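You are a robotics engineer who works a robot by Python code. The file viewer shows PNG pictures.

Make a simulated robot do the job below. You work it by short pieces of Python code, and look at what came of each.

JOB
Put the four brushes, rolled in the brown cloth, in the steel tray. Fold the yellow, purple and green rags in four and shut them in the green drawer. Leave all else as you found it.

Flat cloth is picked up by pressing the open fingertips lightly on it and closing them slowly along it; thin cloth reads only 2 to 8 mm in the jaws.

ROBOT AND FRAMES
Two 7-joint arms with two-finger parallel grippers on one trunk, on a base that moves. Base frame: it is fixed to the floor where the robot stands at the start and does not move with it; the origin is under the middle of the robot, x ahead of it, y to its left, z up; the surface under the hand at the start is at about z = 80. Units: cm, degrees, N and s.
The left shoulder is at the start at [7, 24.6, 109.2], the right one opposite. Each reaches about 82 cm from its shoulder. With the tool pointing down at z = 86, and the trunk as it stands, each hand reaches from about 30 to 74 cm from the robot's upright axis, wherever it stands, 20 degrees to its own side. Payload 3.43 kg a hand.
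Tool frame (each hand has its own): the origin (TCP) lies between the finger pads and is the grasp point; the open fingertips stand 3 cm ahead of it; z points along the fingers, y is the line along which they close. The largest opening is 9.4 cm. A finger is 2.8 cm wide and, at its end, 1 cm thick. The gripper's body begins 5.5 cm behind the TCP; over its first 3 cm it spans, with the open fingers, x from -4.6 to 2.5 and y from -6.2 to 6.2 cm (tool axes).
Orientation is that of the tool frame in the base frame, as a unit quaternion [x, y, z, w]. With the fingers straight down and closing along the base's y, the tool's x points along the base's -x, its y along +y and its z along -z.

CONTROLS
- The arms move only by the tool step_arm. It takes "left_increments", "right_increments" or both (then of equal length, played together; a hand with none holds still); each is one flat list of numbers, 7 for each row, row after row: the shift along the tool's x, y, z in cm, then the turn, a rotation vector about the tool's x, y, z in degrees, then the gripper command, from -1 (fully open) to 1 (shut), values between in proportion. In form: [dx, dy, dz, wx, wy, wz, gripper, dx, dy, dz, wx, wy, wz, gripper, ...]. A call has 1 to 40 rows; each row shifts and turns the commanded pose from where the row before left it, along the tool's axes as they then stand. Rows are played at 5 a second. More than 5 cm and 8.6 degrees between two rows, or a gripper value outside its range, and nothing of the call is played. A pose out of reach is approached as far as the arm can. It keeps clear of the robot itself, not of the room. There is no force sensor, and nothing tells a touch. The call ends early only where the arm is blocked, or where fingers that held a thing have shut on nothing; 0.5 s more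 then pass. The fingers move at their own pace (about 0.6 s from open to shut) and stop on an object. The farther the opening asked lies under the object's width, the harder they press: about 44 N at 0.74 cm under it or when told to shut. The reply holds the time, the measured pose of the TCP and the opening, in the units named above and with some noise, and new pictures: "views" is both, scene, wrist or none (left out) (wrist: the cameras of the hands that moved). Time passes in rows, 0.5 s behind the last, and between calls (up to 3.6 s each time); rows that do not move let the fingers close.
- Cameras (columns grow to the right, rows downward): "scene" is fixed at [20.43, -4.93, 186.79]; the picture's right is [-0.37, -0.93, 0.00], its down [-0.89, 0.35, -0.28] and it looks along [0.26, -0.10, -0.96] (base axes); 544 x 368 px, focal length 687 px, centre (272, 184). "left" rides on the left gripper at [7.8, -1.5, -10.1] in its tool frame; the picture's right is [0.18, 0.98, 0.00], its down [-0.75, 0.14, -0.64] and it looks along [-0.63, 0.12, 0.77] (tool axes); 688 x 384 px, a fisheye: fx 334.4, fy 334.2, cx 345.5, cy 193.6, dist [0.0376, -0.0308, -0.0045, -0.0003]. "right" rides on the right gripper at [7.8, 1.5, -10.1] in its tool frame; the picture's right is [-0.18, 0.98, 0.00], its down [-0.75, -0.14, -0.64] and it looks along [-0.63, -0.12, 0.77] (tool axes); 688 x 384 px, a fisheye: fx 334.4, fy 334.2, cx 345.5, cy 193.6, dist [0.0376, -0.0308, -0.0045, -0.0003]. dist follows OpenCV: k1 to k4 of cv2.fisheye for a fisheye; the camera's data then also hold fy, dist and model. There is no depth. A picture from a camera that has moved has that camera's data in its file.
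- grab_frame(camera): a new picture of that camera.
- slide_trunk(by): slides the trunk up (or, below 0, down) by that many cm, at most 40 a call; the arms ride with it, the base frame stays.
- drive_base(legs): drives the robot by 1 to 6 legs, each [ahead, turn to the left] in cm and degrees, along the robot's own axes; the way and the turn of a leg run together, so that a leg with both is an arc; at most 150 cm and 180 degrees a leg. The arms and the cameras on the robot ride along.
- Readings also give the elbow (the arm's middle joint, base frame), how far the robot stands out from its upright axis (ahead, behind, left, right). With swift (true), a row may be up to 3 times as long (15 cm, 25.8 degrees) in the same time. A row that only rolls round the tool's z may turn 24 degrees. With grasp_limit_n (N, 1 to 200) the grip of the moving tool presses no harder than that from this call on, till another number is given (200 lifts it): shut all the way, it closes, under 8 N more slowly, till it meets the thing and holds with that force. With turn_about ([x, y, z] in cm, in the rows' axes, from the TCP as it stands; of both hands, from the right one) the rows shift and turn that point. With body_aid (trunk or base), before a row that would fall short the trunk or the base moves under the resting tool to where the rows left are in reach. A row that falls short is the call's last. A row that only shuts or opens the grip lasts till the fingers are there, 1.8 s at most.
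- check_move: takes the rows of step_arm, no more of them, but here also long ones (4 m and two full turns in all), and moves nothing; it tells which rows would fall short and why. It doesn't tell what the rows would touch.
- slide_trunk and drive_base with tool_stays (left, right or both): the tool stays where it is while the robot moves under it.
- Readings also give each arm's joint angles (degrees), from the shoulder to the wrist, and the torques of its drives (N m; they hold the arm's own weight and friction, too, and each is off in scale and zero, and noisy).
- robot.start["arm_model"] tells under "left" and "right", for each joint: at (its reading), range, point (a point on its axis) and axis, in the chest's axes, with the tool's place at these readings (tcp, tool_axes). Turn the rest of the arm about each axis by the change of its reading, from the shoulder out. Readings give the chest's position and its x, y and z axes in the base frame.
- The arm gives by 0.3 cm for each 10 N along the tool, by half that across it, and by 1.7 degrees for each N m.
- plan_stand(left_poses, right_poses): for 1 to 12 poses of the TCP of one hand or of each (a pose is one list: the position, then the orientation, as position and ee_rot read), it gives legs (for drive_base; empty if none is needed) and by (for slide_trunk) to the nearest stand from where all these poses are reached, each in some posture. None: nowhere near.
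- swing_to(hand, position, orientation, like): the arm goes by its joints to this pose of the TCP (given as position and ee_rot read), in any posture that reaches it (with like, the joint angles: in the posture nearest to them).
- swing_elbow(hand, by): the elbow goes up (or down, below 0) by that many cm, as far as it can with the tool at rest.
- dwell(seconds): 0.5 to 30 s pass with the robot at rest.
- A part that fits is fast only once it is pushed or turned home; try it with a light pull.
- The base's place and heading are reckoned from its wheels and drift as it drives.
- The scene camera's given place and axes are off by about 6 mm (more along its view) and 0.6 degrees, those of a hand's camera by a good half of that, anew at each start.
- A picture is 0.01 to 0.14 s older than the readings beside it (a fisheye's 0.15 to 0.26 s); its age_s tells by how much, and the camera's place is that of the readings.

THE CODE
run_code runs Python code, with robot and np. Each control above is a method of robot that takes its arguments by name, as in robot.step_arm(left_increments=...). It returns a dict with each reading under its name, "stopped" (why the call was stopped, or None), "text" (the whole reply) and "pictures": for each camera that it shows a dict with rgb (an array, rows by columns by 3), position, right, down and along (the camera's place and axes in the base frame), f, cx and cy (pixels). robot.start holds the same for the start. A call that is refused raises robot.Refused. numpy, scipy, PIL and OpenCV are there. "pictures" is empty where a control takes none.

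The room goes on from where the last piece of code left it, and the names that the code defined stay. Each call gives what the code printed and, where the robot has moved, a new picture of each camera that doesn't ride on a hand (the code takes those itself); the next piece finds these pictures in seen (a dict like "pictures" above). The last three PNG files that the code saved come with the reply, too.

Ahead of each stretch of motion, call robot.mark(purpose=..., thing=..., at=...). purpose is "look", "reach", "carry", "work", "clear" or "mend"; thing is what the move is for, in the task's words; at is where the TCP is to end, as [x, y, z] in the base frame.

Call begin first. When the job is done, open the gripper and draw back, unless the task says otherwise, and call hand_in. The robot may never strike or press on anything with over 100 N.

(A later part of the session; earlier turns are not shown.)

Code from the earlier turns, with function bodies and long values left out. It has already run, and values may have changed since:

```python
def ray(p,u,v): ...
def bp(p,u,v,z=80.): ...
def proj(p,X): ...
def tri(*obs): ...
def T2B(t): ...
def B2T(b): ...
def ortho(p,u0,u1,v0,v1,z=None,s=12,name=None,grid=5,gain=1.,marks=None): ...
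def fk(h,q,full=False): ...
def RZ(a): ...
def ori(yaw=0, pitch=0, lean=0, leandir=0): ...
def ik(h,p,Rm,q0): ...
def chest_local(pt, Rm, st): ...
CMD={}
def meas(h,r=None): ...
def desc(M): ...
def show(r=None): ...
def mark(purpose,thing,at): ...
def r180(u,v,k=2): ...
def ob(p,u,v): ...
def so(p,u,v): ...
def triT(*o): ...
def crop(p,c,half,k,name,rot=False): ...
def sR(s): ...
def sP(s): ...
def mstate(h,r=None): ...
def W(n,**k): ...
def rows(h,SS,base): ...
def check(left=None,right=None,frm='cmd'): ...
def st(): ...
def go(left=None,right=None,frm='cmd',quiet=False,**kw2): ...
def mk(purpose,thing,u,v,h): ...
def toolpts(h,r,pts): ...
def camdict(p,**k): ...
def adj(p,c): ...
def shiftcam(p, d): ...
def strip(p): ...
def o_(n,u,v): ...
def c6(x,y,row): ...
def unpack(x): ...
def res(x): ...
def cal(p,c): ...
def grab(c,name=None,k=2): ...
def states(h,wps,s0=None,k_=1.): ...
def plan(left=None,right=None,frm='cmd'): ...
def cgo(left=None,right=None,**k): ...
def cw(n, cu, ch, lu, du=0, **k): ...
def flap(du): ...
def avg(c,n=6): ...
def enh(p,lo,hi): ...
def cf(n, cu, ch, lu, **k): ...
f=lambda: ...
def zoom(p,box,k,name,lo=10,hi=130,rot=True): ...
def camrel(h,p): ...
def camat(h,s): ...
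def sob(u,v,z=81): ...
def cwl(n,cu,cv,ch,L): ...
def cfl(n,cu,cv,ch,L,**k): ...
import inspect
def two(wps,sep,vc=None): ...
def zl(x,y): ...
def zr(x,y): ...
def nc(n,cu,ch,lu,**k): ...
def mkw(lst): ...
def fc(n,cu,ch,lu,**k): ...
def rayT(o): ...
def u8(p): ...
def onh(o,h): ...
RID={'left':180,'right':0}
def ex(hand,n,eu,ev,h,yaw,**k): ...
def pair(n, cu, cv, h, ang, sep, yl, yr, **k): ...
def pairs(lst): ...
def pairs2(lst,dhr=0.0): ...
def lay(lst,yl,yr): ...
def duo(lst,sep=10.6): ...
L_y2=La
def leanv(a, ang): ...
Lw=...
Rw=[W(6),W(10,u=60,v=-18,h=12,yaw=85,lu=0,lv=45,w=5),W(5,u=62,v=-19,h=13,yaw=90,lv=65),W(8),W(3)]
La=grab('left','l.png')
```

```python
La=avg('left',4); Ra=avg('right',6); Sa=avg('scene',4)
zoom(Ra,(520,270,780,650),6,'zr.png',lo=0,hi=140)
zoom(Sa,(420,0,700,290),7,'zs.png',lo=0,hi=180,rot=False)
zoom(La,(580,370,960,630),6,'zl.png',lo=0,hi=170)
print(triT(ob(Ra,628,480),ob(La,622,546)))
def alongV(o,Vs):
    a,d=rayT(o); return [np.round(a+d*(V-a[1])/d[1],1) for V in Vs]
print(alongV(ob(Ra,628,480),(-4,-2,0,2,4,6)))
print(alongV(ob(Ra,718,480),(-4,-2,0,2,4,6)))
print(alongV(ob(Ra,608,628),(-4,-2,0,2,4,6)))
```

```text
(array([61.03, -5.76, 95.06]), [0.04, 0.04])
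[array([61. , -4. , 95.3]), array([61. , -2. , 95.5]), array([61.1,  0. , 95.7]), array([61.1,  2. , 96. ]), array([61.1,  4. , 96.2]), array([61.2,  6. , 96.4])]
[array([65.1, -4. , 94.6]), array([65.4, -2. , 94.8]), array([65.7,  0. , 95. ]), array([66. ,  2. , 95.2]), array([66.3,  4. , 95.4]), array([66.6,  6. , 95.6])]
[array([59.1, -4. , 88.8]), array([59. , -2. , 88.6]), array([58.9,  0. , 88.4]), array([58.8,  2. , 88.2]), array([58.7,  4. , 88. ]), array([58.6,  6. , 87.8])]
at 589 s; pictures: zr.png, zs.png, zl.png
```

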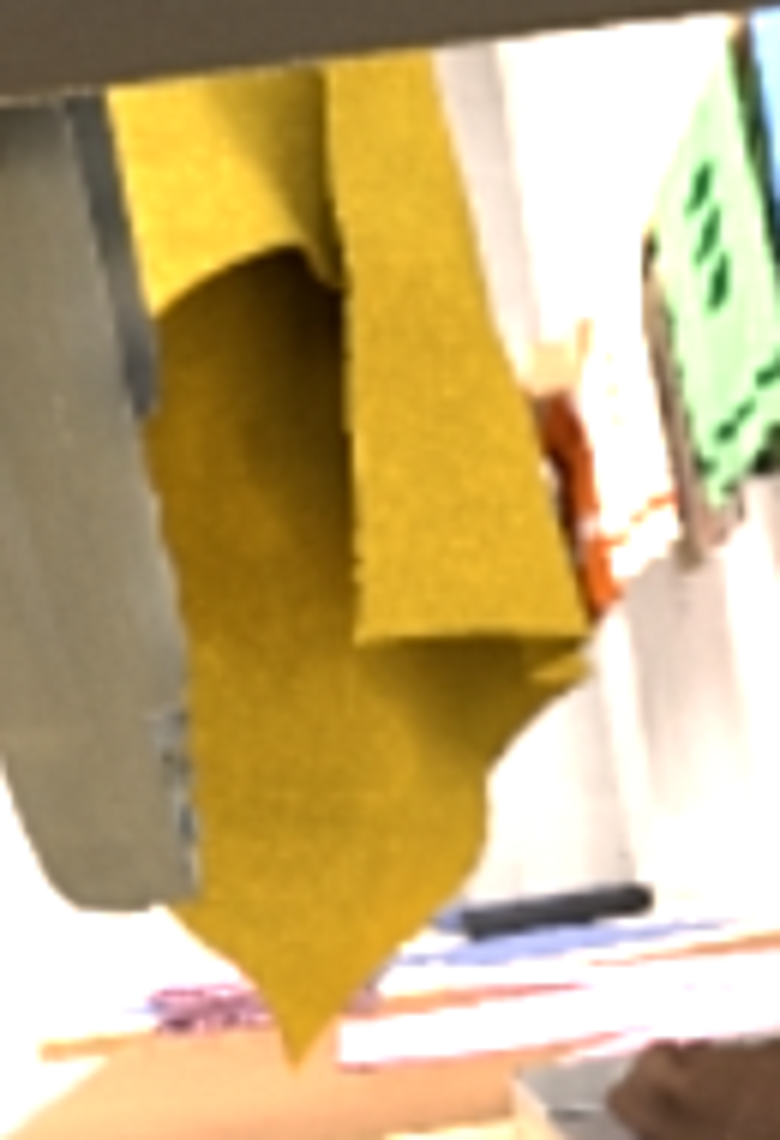

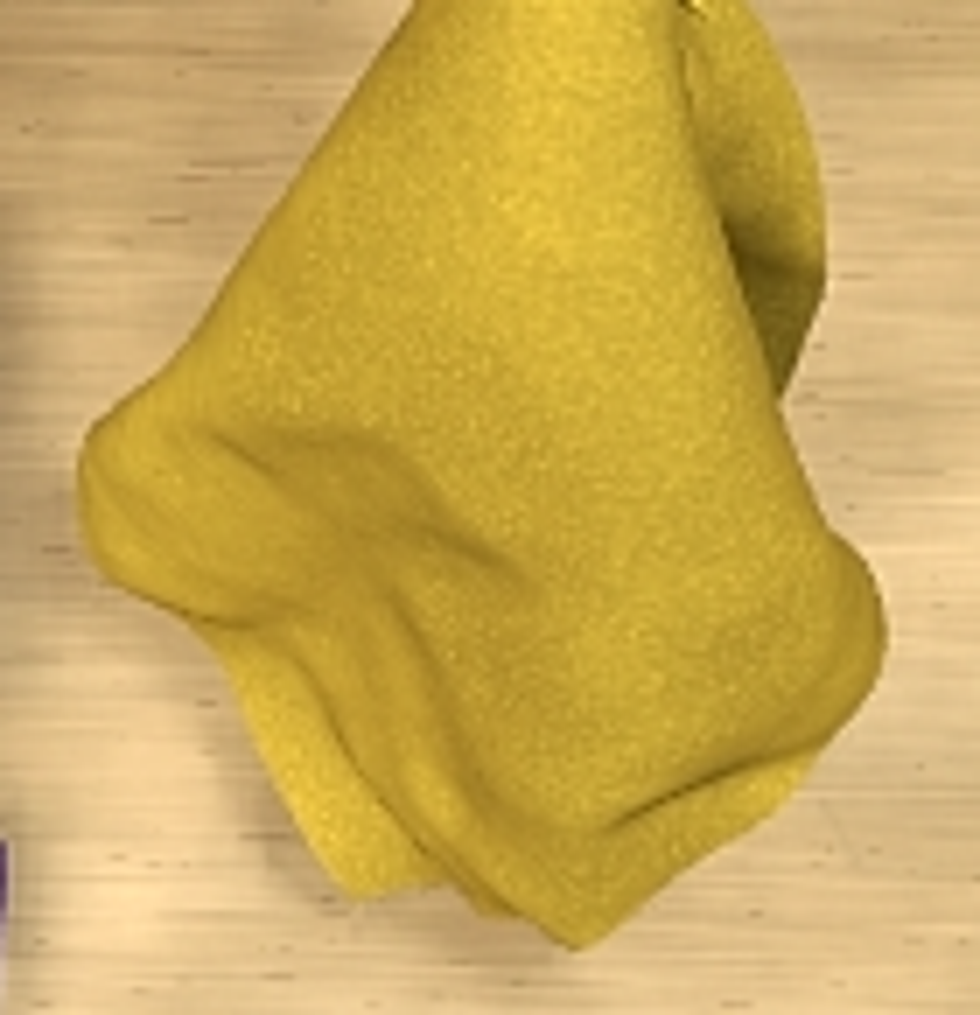

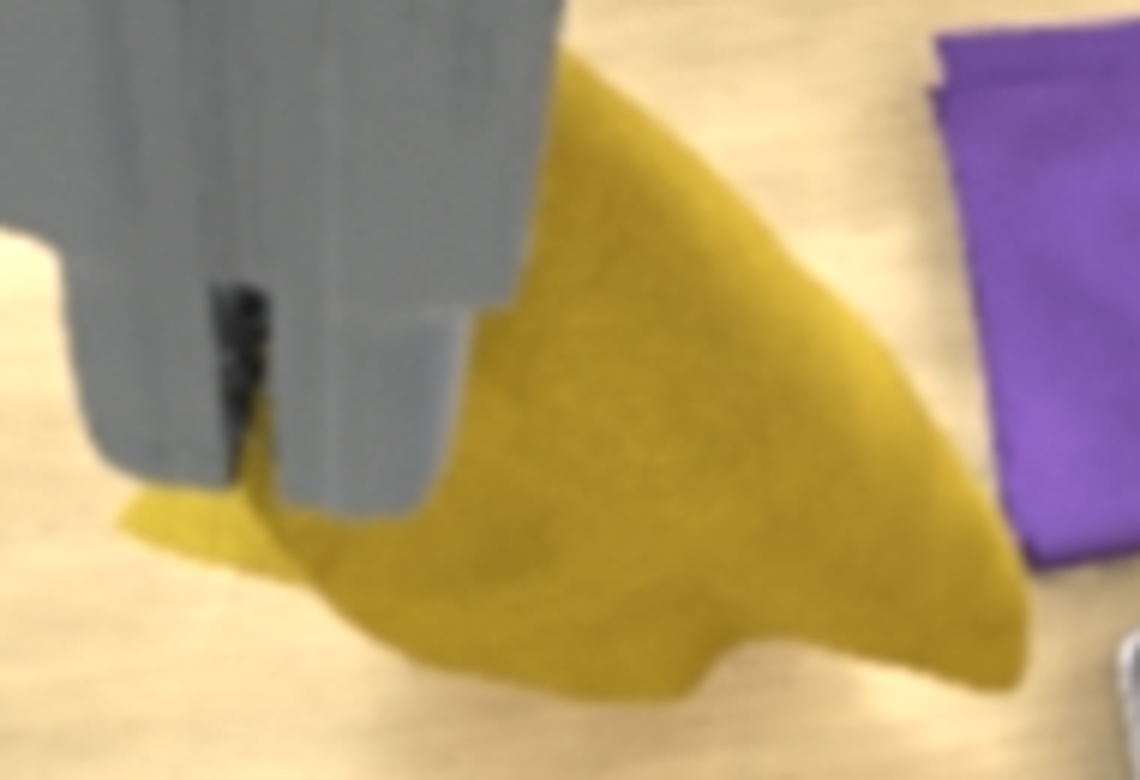

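```python
from PIL import Image, ImageDraw
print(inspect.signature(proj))
def pxT(p,P):
    q=proj(p,T2B(np.array(P,float))); return np.array(q).ravel()[:2]
im=Image.fromarray(np.clip(np.asarray(enh(Sa,0,180)['rgb']),0,255).astype(np.uint8)).crop((210,0,350,145)).resize((980,1015),Image.BICUBIC); d=ImageDraw.Draw(im)
for (x,y),c in [((638,484),'red'),((716,482),'blue'),((618,626),'cyan'),((620,355),'white')]:
    pass
pts={'red':(520+357/3,270+641/3),'blue':(520+587/3,270+632/3),'cyan':(520+297/3,270+1072/3),'white':(520+300/3,270+247/3)}
for c,(x,y) in pts.items():
    for V,P in zip((-6,-4,-2,0,2,4,6),alongV(ob(Ra,x,y),(-6,-4,-2,0,2,4,6))):
        q=pxT(Sa,P); X,Y=(q[0]+0.5-210)*7,(q[1]+0.5)*7
        d.ellipse((X-4,Y-4,X+4,Y+4),fill=c); d.text((X+5,Y-12),str(V),fill=c)
    print(c,alongV(ob(Ra,x,y),(-4,0,4)))
im.save('zs.png')
```

```text
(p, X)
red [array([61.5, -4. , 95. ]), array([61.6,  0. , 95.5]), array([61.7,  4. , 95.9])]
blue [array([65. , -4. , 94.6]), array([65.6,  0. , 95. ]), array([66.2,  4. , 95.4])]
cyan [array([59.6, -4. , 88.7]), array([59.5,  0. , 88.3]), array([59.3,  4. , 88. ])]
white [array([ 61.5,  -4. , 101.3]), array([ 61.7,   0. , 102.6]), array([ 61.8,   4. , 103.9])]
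at 589 s; pictures: zs.png
```

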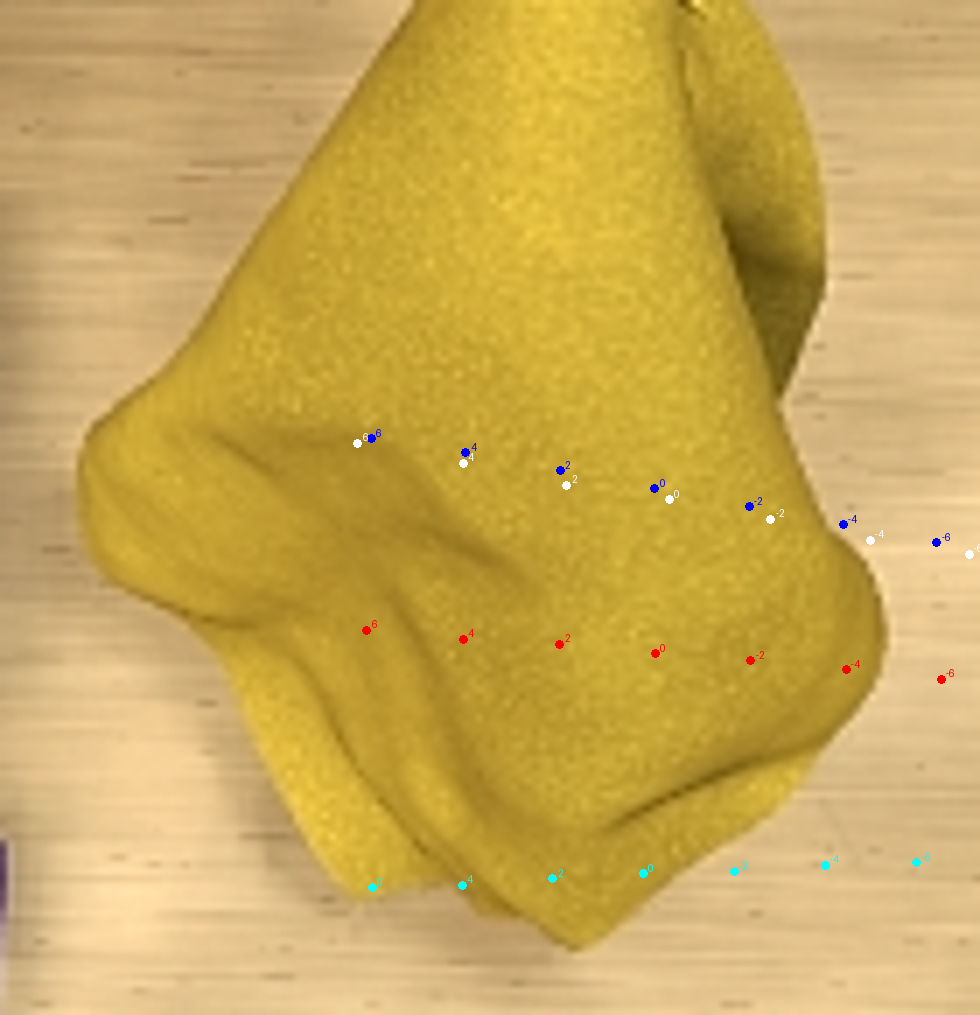

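```python
La=avg('left',8); Ra=avg('right',8)
def ovl(p,box,k,name,lo,hi,items,rot=True):
    im=Image.fromarray(np.clip(np.asarray(enh(p,lo,hi)['rgb']),0,255).astype(np.uint8))
    Wd,Hd=im.size
    if rot: im=im.rotate(180)
    b=[int(v/2) for v in box]; im=im.crop(b).resize(((b[2]-b[0])*k,(b[3]-b[1])*k),Image.BICUBIC); d=ImageDraw.Draw(im)
    for P,c,t in items:
        q=pxT(p,P); x,y=(Wd-1-q[0],Hd-1-q[1]) if rot else q
        X,Y=(x+0.5-b[0])*k,(y+0.5-b[1])*k; d.ellipse((X-3,Y-3,X+3,Y+3),fill=c); d.text((X+4,Y-12),t,fill=c)
    im.save(name)
it=[]
for c in ('red','blue'):
    for V,P in zip((-6,-4,-2,0,2,4),alongV(ob(Ra,*pts[c]),(-6,-4,-2,0,2,4))): it.append((P,c,str(V)))
ovl(La,(580,440,860,630),8,'zl.png',0,170,it)
ovl(Ra,(520,270,780,650),5,'zr.png',0,140,it[:1]+it[6:7])
```

```text
at 589 s; pictures: zl.png, zr.png
```

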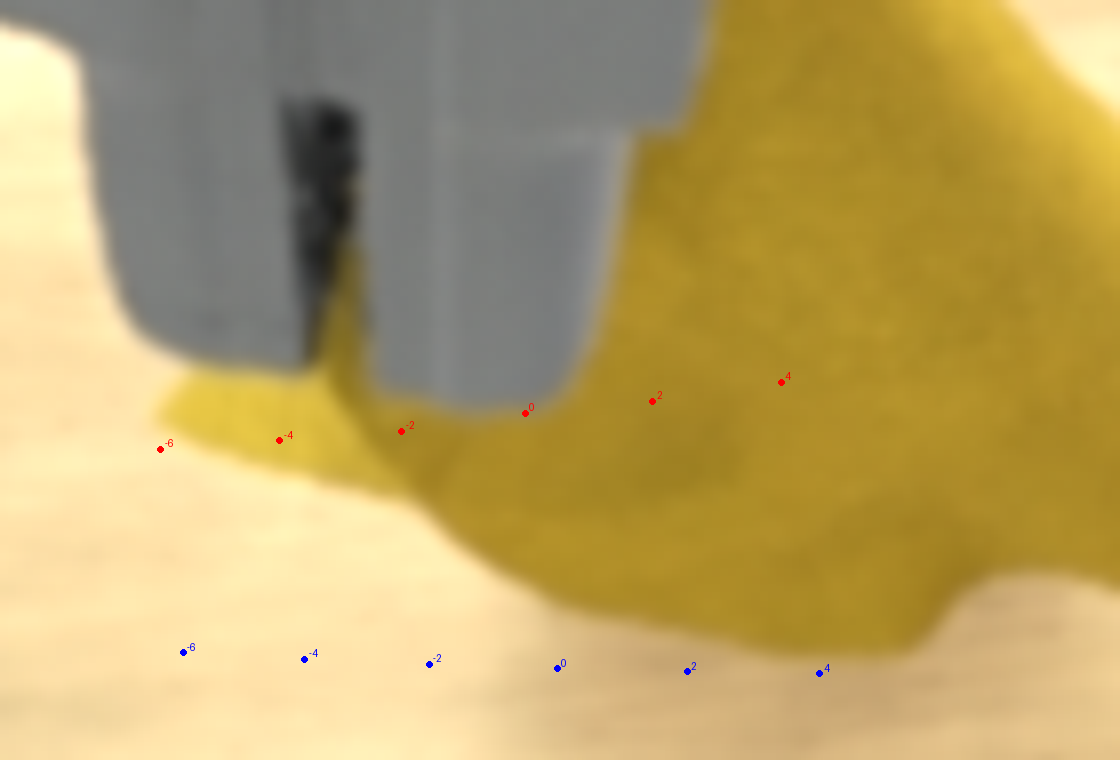

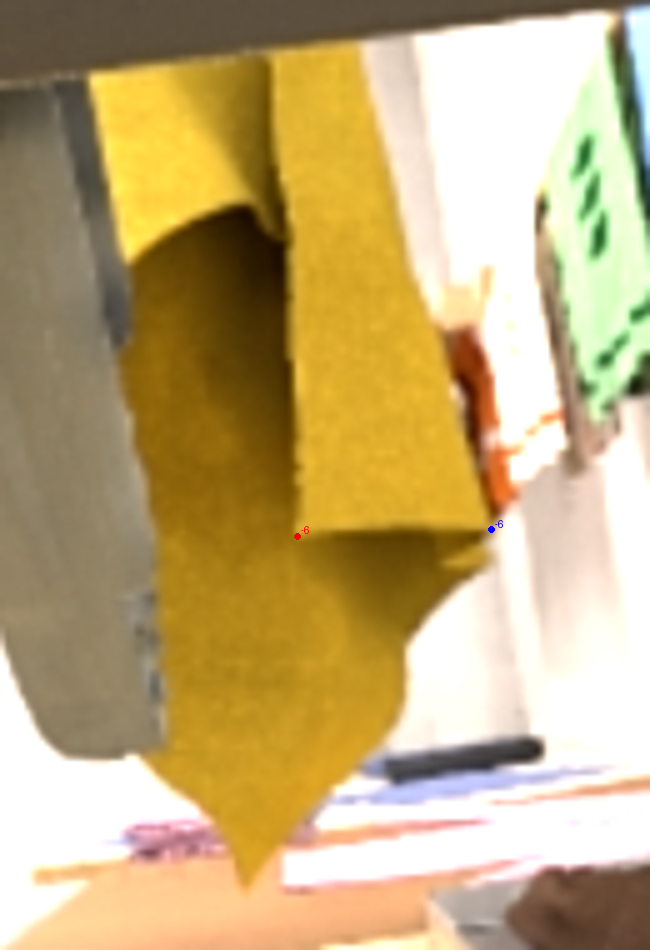

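```python
RID['left']=0
mk('reach','yellow rag',64,-14,15)
Lw=[W(10,u=63.5,v=3.0,h=43,yaw=222,lu=16,lv=-6),W(2)]
Rw=[W(10,u=64,v=-15,h=14.5,lv=70),W(2)]
r=cgo(Lw,Rw,quiet=True)
for i in range(14): grab('scene')
st()
La=avg('left',3); Ra=avg('right',4); Sa=avg('scene',3)
zoom(Ra,(480,260,880,700),5,'zr.png',lo=0,hi=140)
zoom(Sa,(420,0,720,290),6,'zs.png',lo=0,hi=180,rot=False)
zoom(La,(440,340,940,700),4,'zl.png',lo=0,hi=170)
```

```text
check: every row is in reach
left meas [ 63.48   2.99  42.98 221.97  16.23  -6.05   0.18] err [-0.02 -0.01 -0.02 -0.03  0.23 -0.05] q [144.  15.  80.  76.  90. 115.  66.] tq [10.71  5.51  5.56 -3.5  -0.4  -0.26  0.03]
right meas [ 64.12 -15.1   14.48  90.18  -0.09  69.87   4.92] err [ 0.12 -0.1  -0.02  0.18 -0.09 -0.13] q [ 94.  77.  74. 106.   0. -70. -73.] tq [ 9.9  -1.98  6.93  0.78  0.89  0.11 -0.06]
t 591.3 chest z 109.23 stopped None
at 593 s; pictures: scene, zr.png, zs.png, zl.png
```

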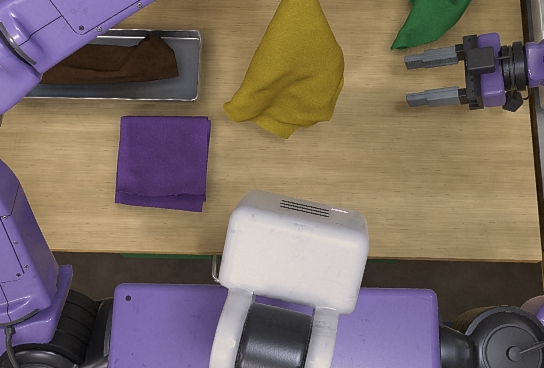

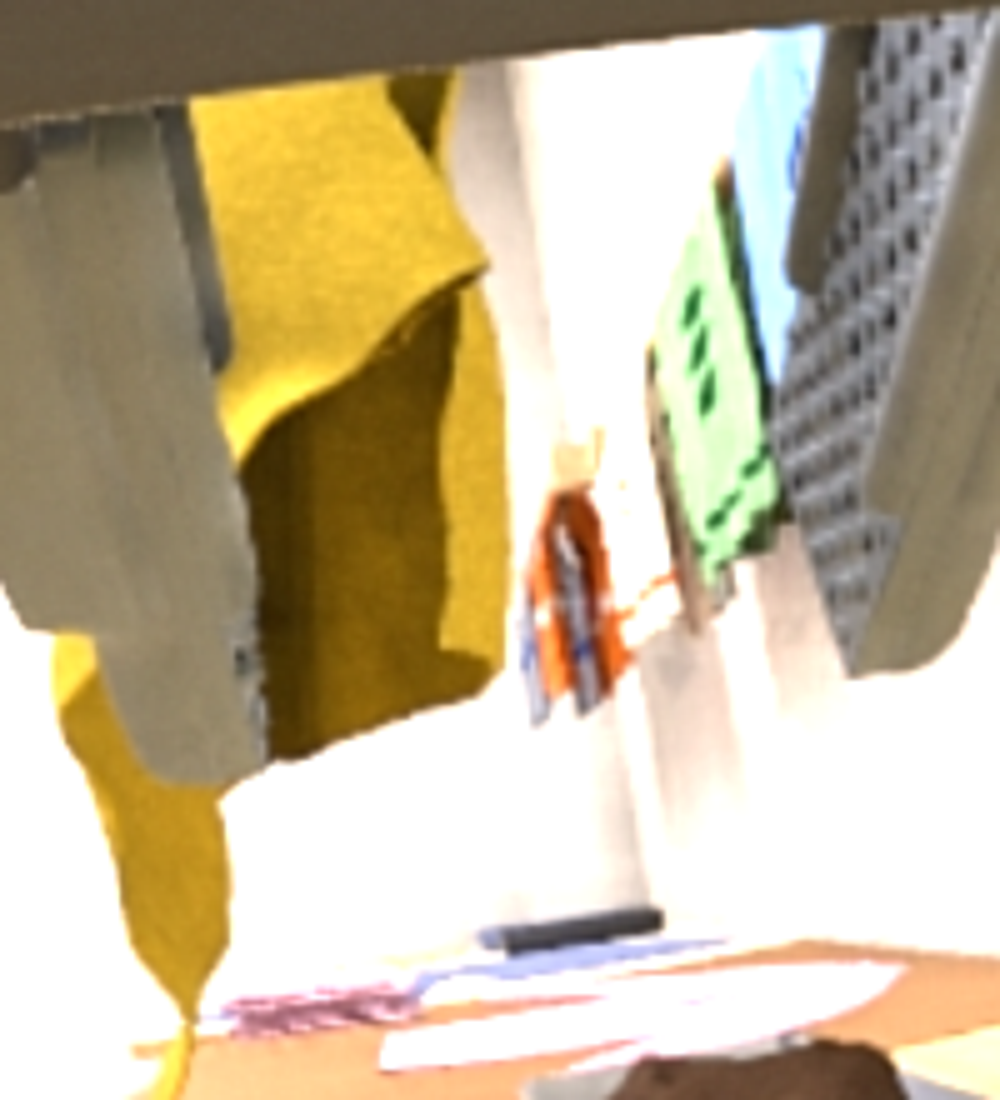

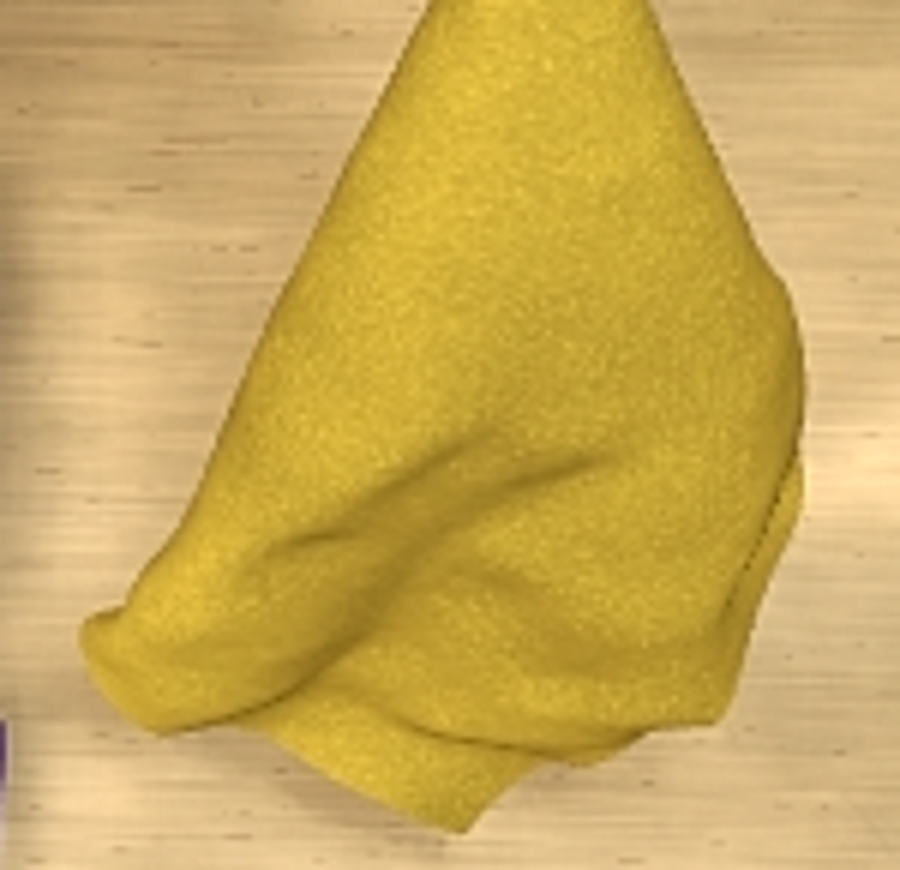

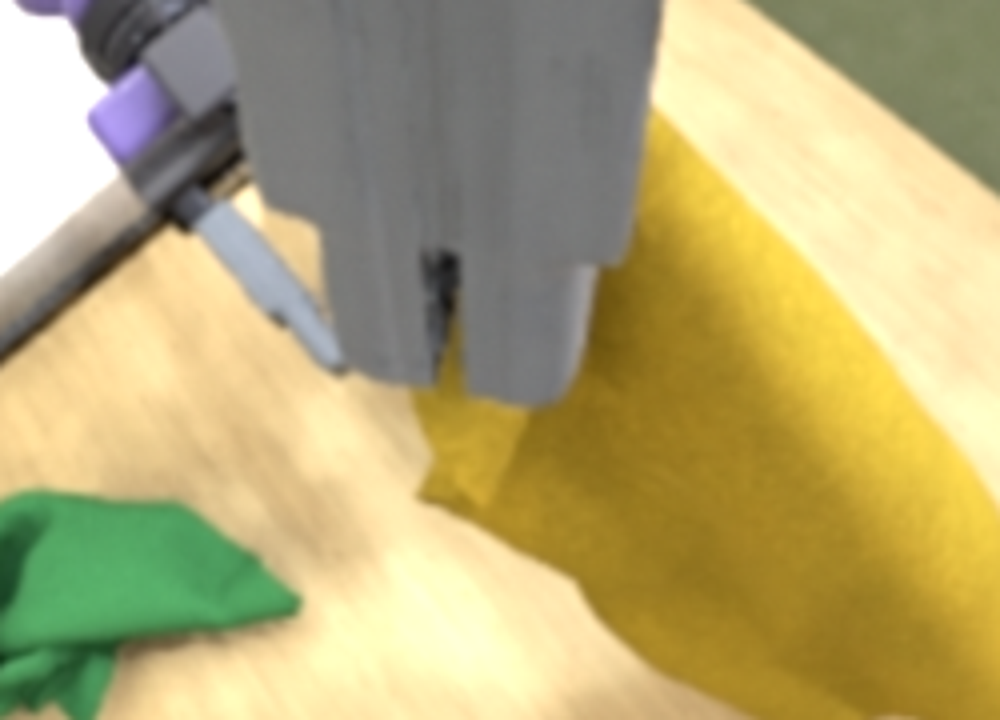

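```python
La=avg('left',8); Ra=avg('right',8)
pts={'red':(480+443/2.5,260+648/2.5),'blue':(480+503/2.5,260+672/2.5),'white':(480+487/2.5,260+268/2.5)}
it=[]
for c in pts:
    PP=alongV(ob(Ra,*pts[c]),(-4,-2,0,2,4,6,8)); print(c,PP[::2])
    for V,P in zip((-4,-2,0,2,4,6,8),PP): it.append((P,c,str(V)))
ovl(La,(580,480,860,720),8,'zl.png',0,170,it)
ovl(Ra,(560,280,800,600),6,'zr.png',0,140,it[:1]+it[7:8]+it[14:15])
ovl(avg('scene',4),(420,0,760,290),6,'zs.png',0,180,it,rot=False)
```

```text
red [array([63.8, -4. , 95.6]), array([64. ,  0. , 96.1]), array([64.2,  4. , 96.7]), array([64.4,  8. , 97.2])]
blue [array([64.7, -4. , 95.1]), array([65. ,  0. , 95.5]), array([65.3,  4. , 96. ]), array([65.7,  8. , 96.5])]
white [array([ 65.6,  -4. , 101.8]), array([ 66. ,   0. , 103.3]), array([ 66.5,   4. , 104.8]), array([ 66.9,   8. , 106.3])]
at 593 s; pictures: zl.png, zr.png, zs.png
```

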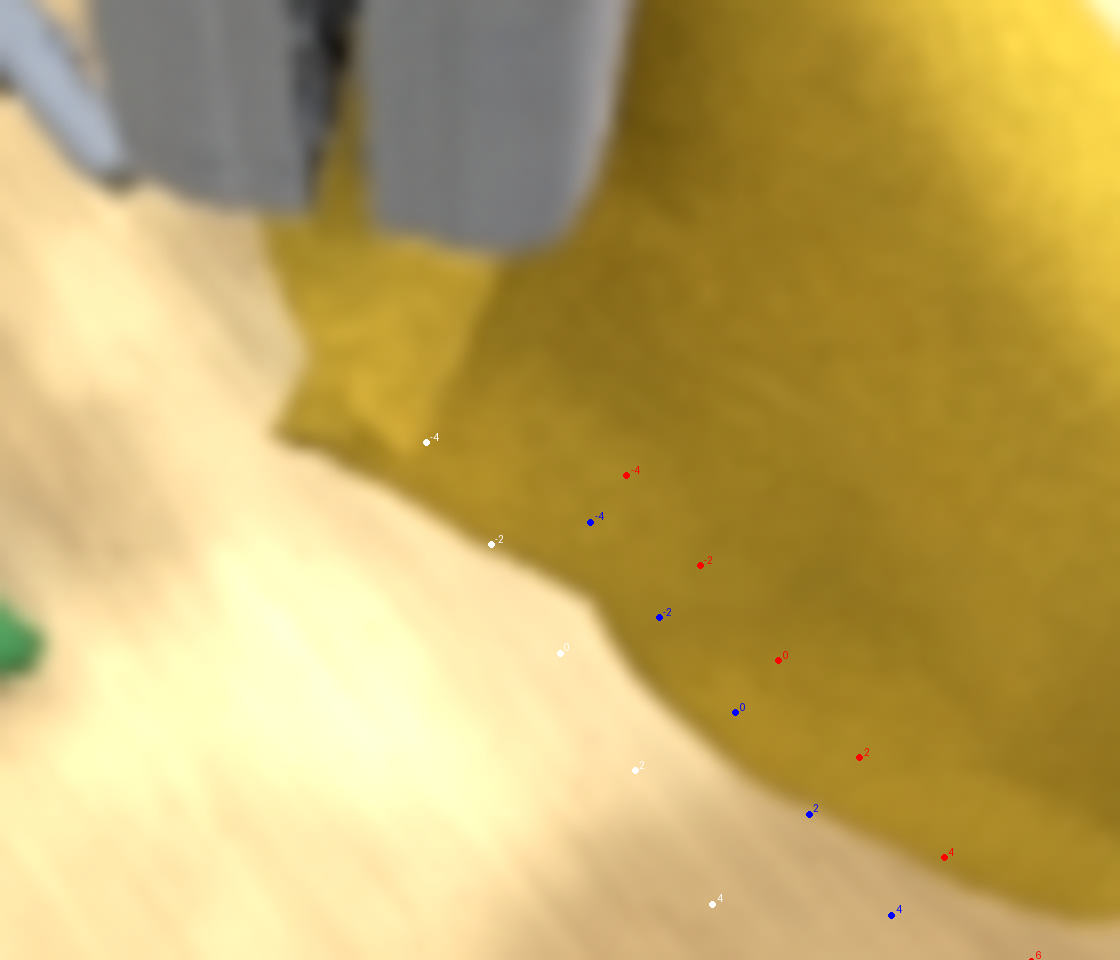

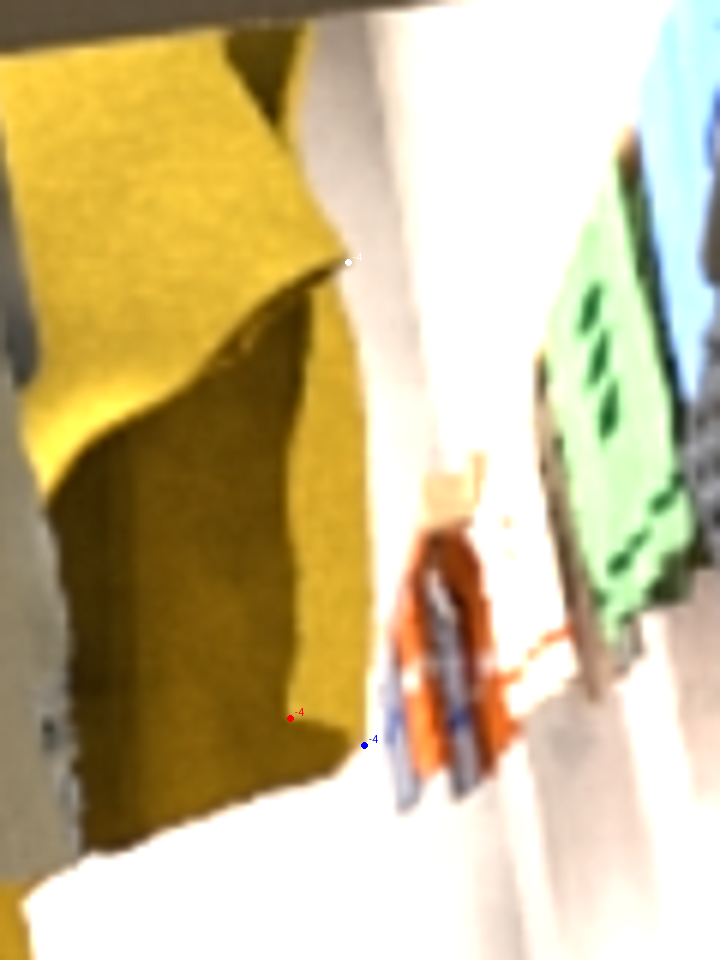

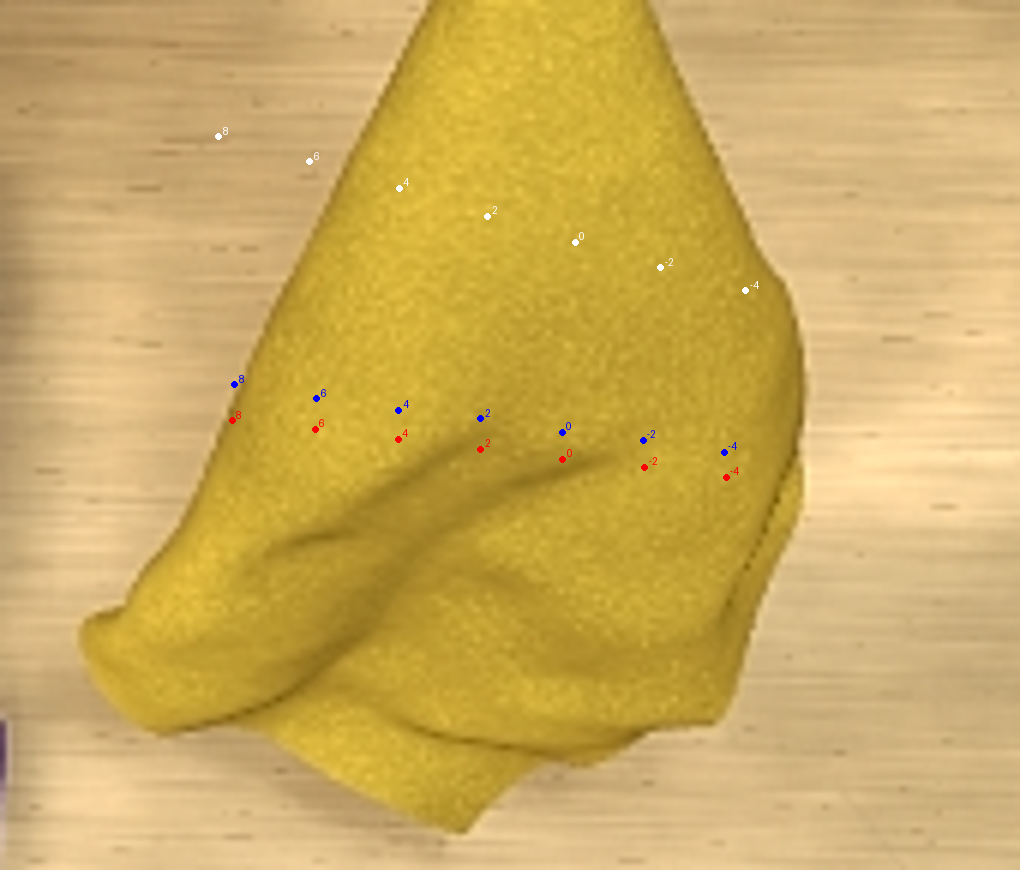

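```python
R_y1=Ra
mk('reach','yellow rag',62.5,-8,17.8)
r=cgo(None,[W(7,u=62.3,v=-8.0,h=18.0,yaw=76,w=4.0,**leanv(82,76))],quiet=True)
st()
for i in range(4): grab('scene')
Ra=avg('right',8); La=avg('left',4)
PP=alongV(ob(R_y1,*pts['red']),(-4,-2,0,2,4))
ovl(Ra,(480,260,920,700),5,'zr.png',0,140,[(P,'red',str(V)) for P,V in zip(PP,(-4,-2,0,2,4))])
grab('left','l.png')
```

```text
check: right hand would fall short: row 7 (row 7: joint 7 at its end (1 is at the shoulder); short by 1.0 cm and 6.0 degrees; another posture of the arm reaches the last pose; with body_aid the robot looks for a place from which the rows are in reach)
Traceback (most recent call last):
  File "code142", line 3, in <module>
    r=cgo(None,[W(7,u=62.3,v=-8.0,h=18.0,yaw=76,w=4.0,**leanv(82,76))],quiet=True)
  File "code13", line 32, in cgo
    if 'every row is in reach' not in r['text']: raise RuntimeError('not in reach')
                                                 ^^^^^^^^^^^^^^^^^^^^^^^^^^^^^^^^^^
RuntimeError: not in reach
at 593 s; pictures: scene
```

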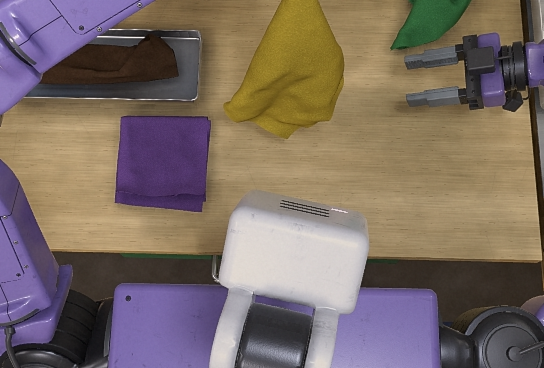

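```python
am=robot.start['arm_model']['right']
print([j['range'] for j in am['joints']] if 'joints' in am else am)
for a,ang,yw in [(82,76,76),(76,76,76),(72,76,76),(82,60,60),(78,65,65),(82,76,90),(82,76,60)]:
    print(a,ang,yw,end=' ')
    check(None,[W(9,u=62.3,v=-8.0,h=18.0,yaw=yw,w=4.0,**leanv(a,ang)),W(4,u=64.3,v=1.0,h=17.3)])
```

```text
{'at': [152.77, 71.56, 30.23, 127.76, -46.29, -97.54, 75.44], 'range': [[-66.0, 170.0], [-23.0, 147.0], [-147.0, 147.0], [2.0, 144.0], [-164.0, 164.0], [-164.0, 164.0], [-172.0, 172.0]], 'point': [[6.47, -17.69, -0.04], [6.47, -24.62, -0.04], [7.71, -32.85, 2.41], [13.55, -51.61, 8.23], [23.08, -45.98, 7.39], [38.82, -29.9, 4.08], [38.87, -29.9, -1.42]], 'axis': [[0.0, -1.0, 0.0001], [0.8914, -0.0001, -0.4532], [0.1434, -0.9486, 0.2821], [-0.0774, 0.2734, 0.9588], [0.6922, 0.7069, -0.1457], [0.8417, -0.2184, -0.4938], [0.0078, 0.001, -1.0]], 'slides': [False, False, False, False, False, False, False], 'tcp': [38.97, -29.88, -14.92], 'tool_axes': [[-1.0, 0.0016, -0.0078], [0.0015, 1.0, 0.001], [0.0078, 0.001, -1.0]]}
82 76 76 check: right hand would fall short: row 12, 13 (row 12: joint 1, 2 at its end (1 is at the shoulder); short by 1.3 cm and 0.0 degrees; another posture of the arm reaches the last pose; with body_aid the robot looks for a place from which the rows are in reach)
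76 76 76 check: every row is in reach
72 76 76 check: every row is in reach
82 60 60 check: right hand would fall short: row 14, 15 (row 14: joint 1, 2 at its end (1 is at the shoulder); short by 1.6 cm and 0.0 degrees; another posture of the arm reaches the last pose; with body_aid the robot looks for a place from which the rows are in reach)
78 65 65 check: right hand would fall short: row 12, 13 (row 12: joint 1, 2 at its end (1 is at the shoulder); short by 0.9 cm and 0.0 degrees; another posture of the arm reaches the last pose; with body_aid the robot looks for a place from which the rows are in reach)
82 76 90 check: right hand would fall short: row 13, 14 (row 13: joint 1, 2 at its end (1 is at the shoulder); short by 2.2 cm and 0.0 degrees; another posture of the arm reaches the last pose; with body_aid the robot looks for a place from which the rows are in reach)
82 76 60 check: every row is in reach
at 593 s; pictures: scene
```

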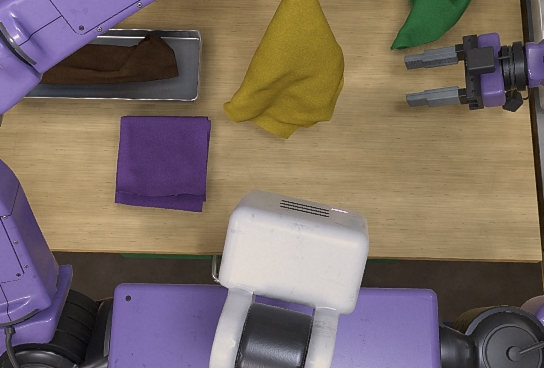

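```python
print(CMD); st()
Sa=grab('scene','s.png'); Ra=grab('right','r.png'); La=grab('left','l.png')
```

```text
{'left': array([ 63.5,   3. ,  43. , 222. ,  16. ,  -6. ,   0. ]), 'right': array([ 64. , -15. ,  14.5,  90. ,   0. ,  70. ,   5. ])}
left meas [ 63.48   2.99  42.98 221.97  16.23  -6.05   0.18] err [-0.02 -0.01 -0.02 -0.03  0.23 -0.05] q [144.  15.  80.  76.  90. 115.  66.] tq [10.71  5.51  5.56 -3.5  -0.4  -0.26  0.03]
right meas [ 64.12 -15.1   14.48  90.18  -0.09  69.87   4.92] err [ 0.12 -0.1  -0.02  0.18 -0.09 -0.13] q [ 94.  77.  74. 106.   0. -70. -73.] tq [ 9.9  -1.98  6.93  0.78  0.89  0.11 -0.06]
t 591.3 chest z 109.23 stopped None
at 593 s; pictures: s.png, r.png, l.png
```

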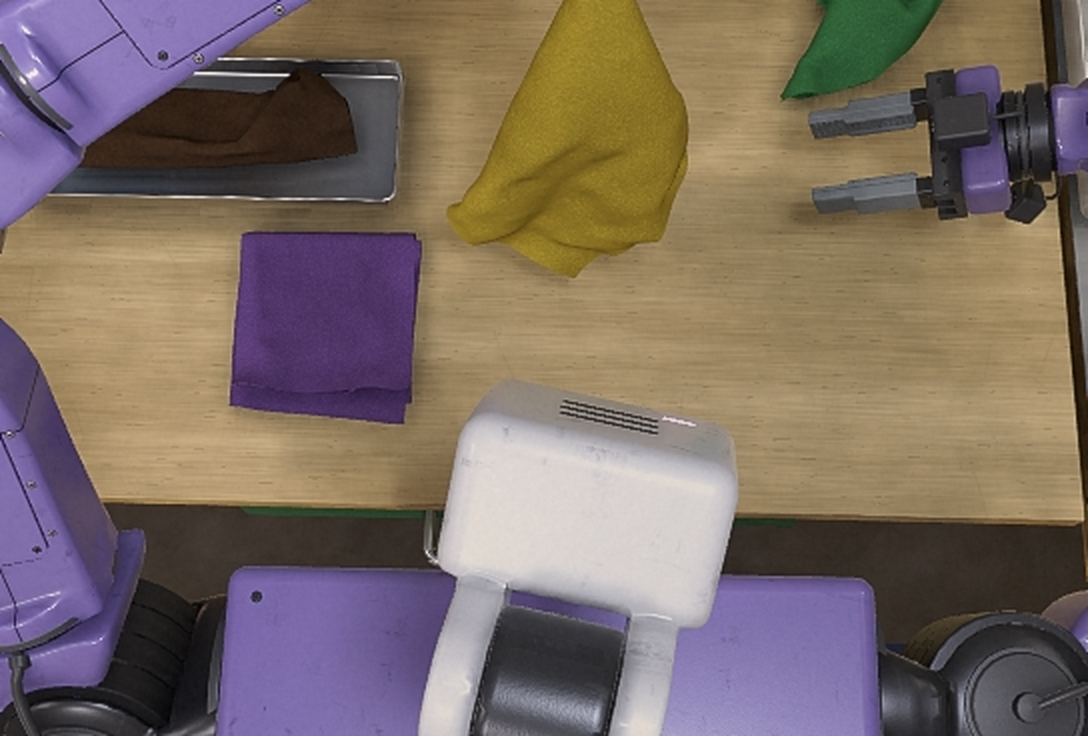

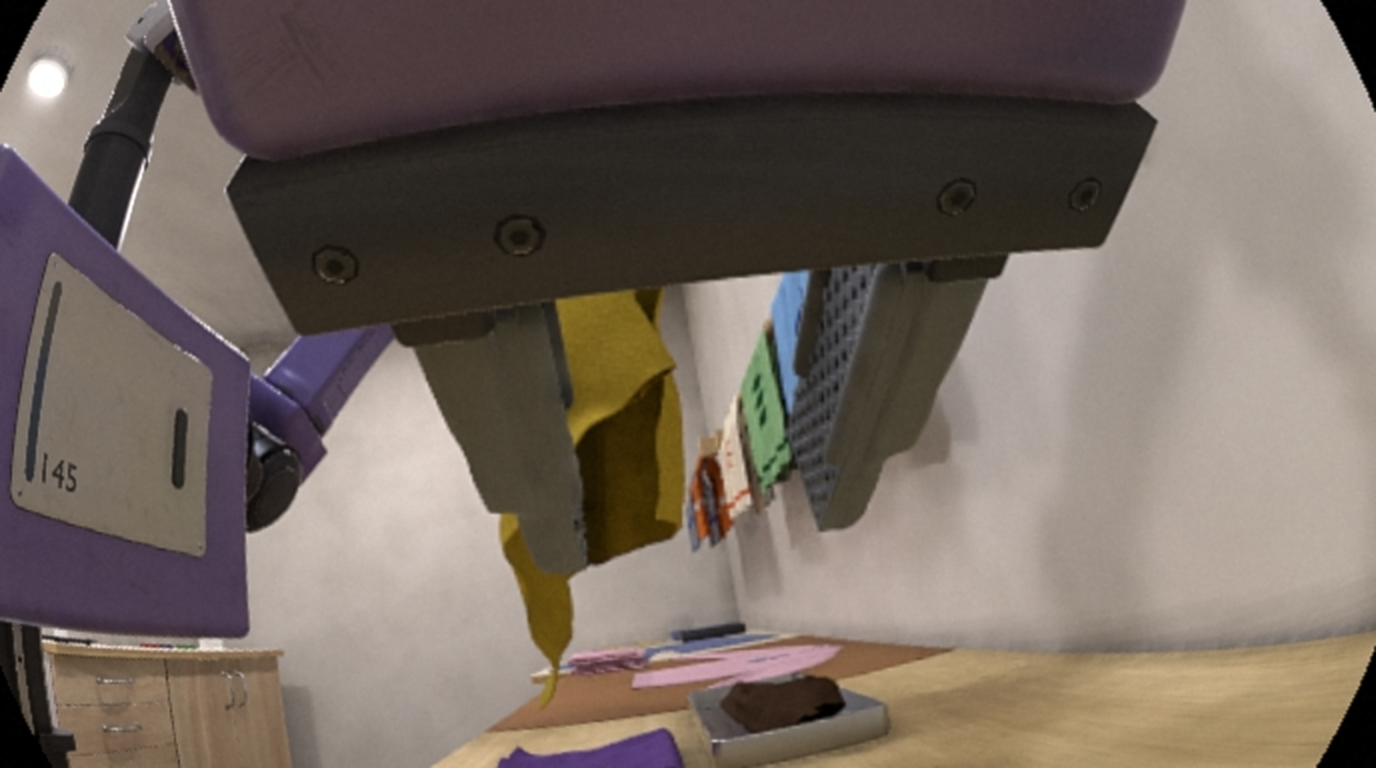

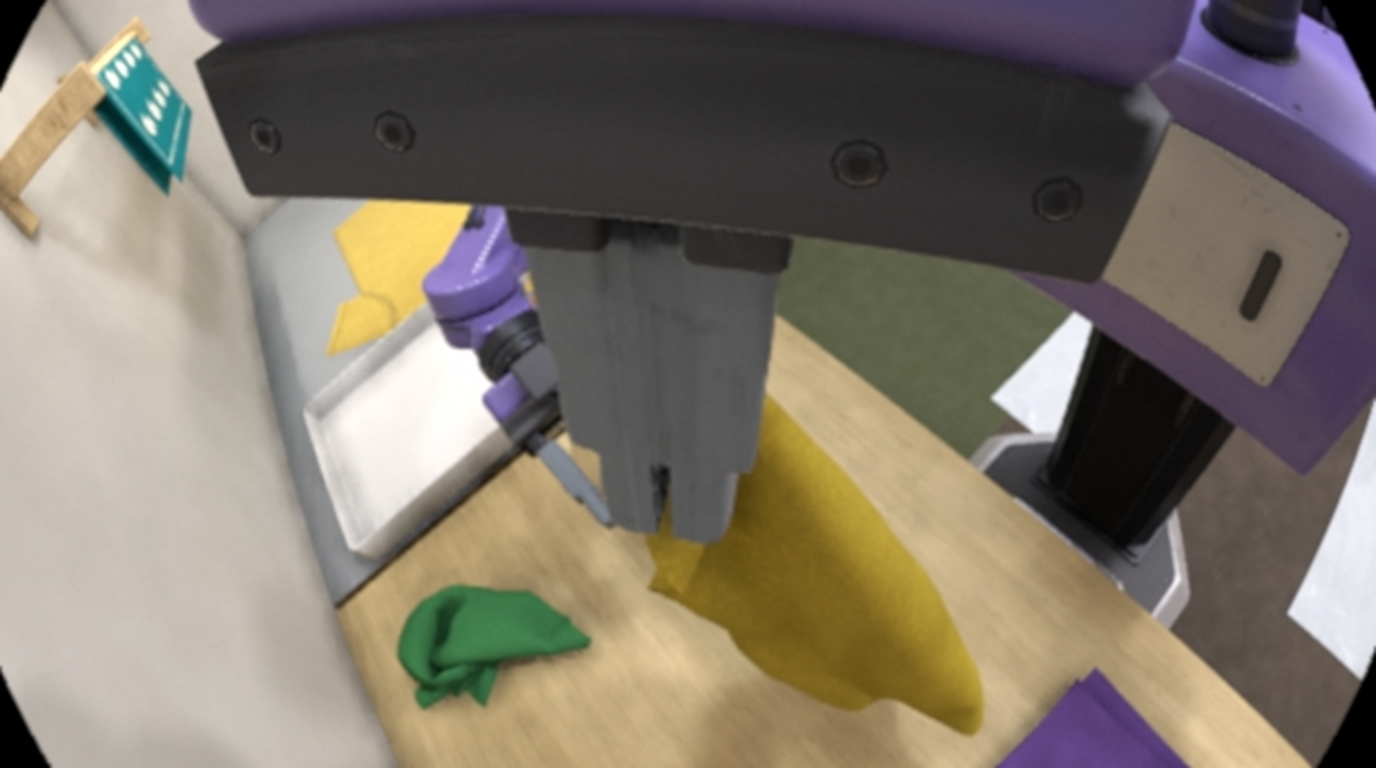

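```python
print(pts)
R_y1=avg('right',4)
mk('reach','yellow rag',62.3,-8,18)
cgo(right=[W(9,u=62.3,v=-8,h=18,yaw=76,w=4,**leanv(76,76))])
R_y2=avg('right',4); Sa=avg('scene',3)
Vs=[-4,-2,0,2,4]
items=[(P,'red',str(V)) for P,V in zip(alongV(ob(R_y1,*pts['red']),Vs),Vs)]
ovl(R_y2,(400,200,1000,768),4,'a.png',0,200,items)
ovl(R_y1,(400,200,1000,768),4,'b.png',0,200,items)
ovl(Sa,(400,0,1000,400),4,'c.png',0,220,items,rot=False)
```

```text
{'red': (657.2, 519.2), 'blue': (681.2, 528.8), 'white': (674.8, 367.2)}
check: every row is in reach
left meas [ 63.49   2.97  42.96 221.97  16.23  -6.05   0.18] err [-0.01 -0.03 -0.04 -0.03  0.23 -0.05] q [144.  15.  80.  76.  90. 115.  66.] tq [10.1   5.11  5.44 -3.82 -0.41 -0.29  0.02]
right meas [62.41 -8.1  17.97 75.82 44.04 75.43  4.02] err [ 0.11 -0.1  -0.03 -0.18 -0.09 -0.16] q [  86.   88.   73.  136.   38.  -18. -152.] tq [ 6.2  -0.9   5.38  2.41  0.22 -0.92 -0.04]
t 595.7 chest z 109.23 stopped None
at 597 s; pictures: scene, a.png, b.png, c.png
```

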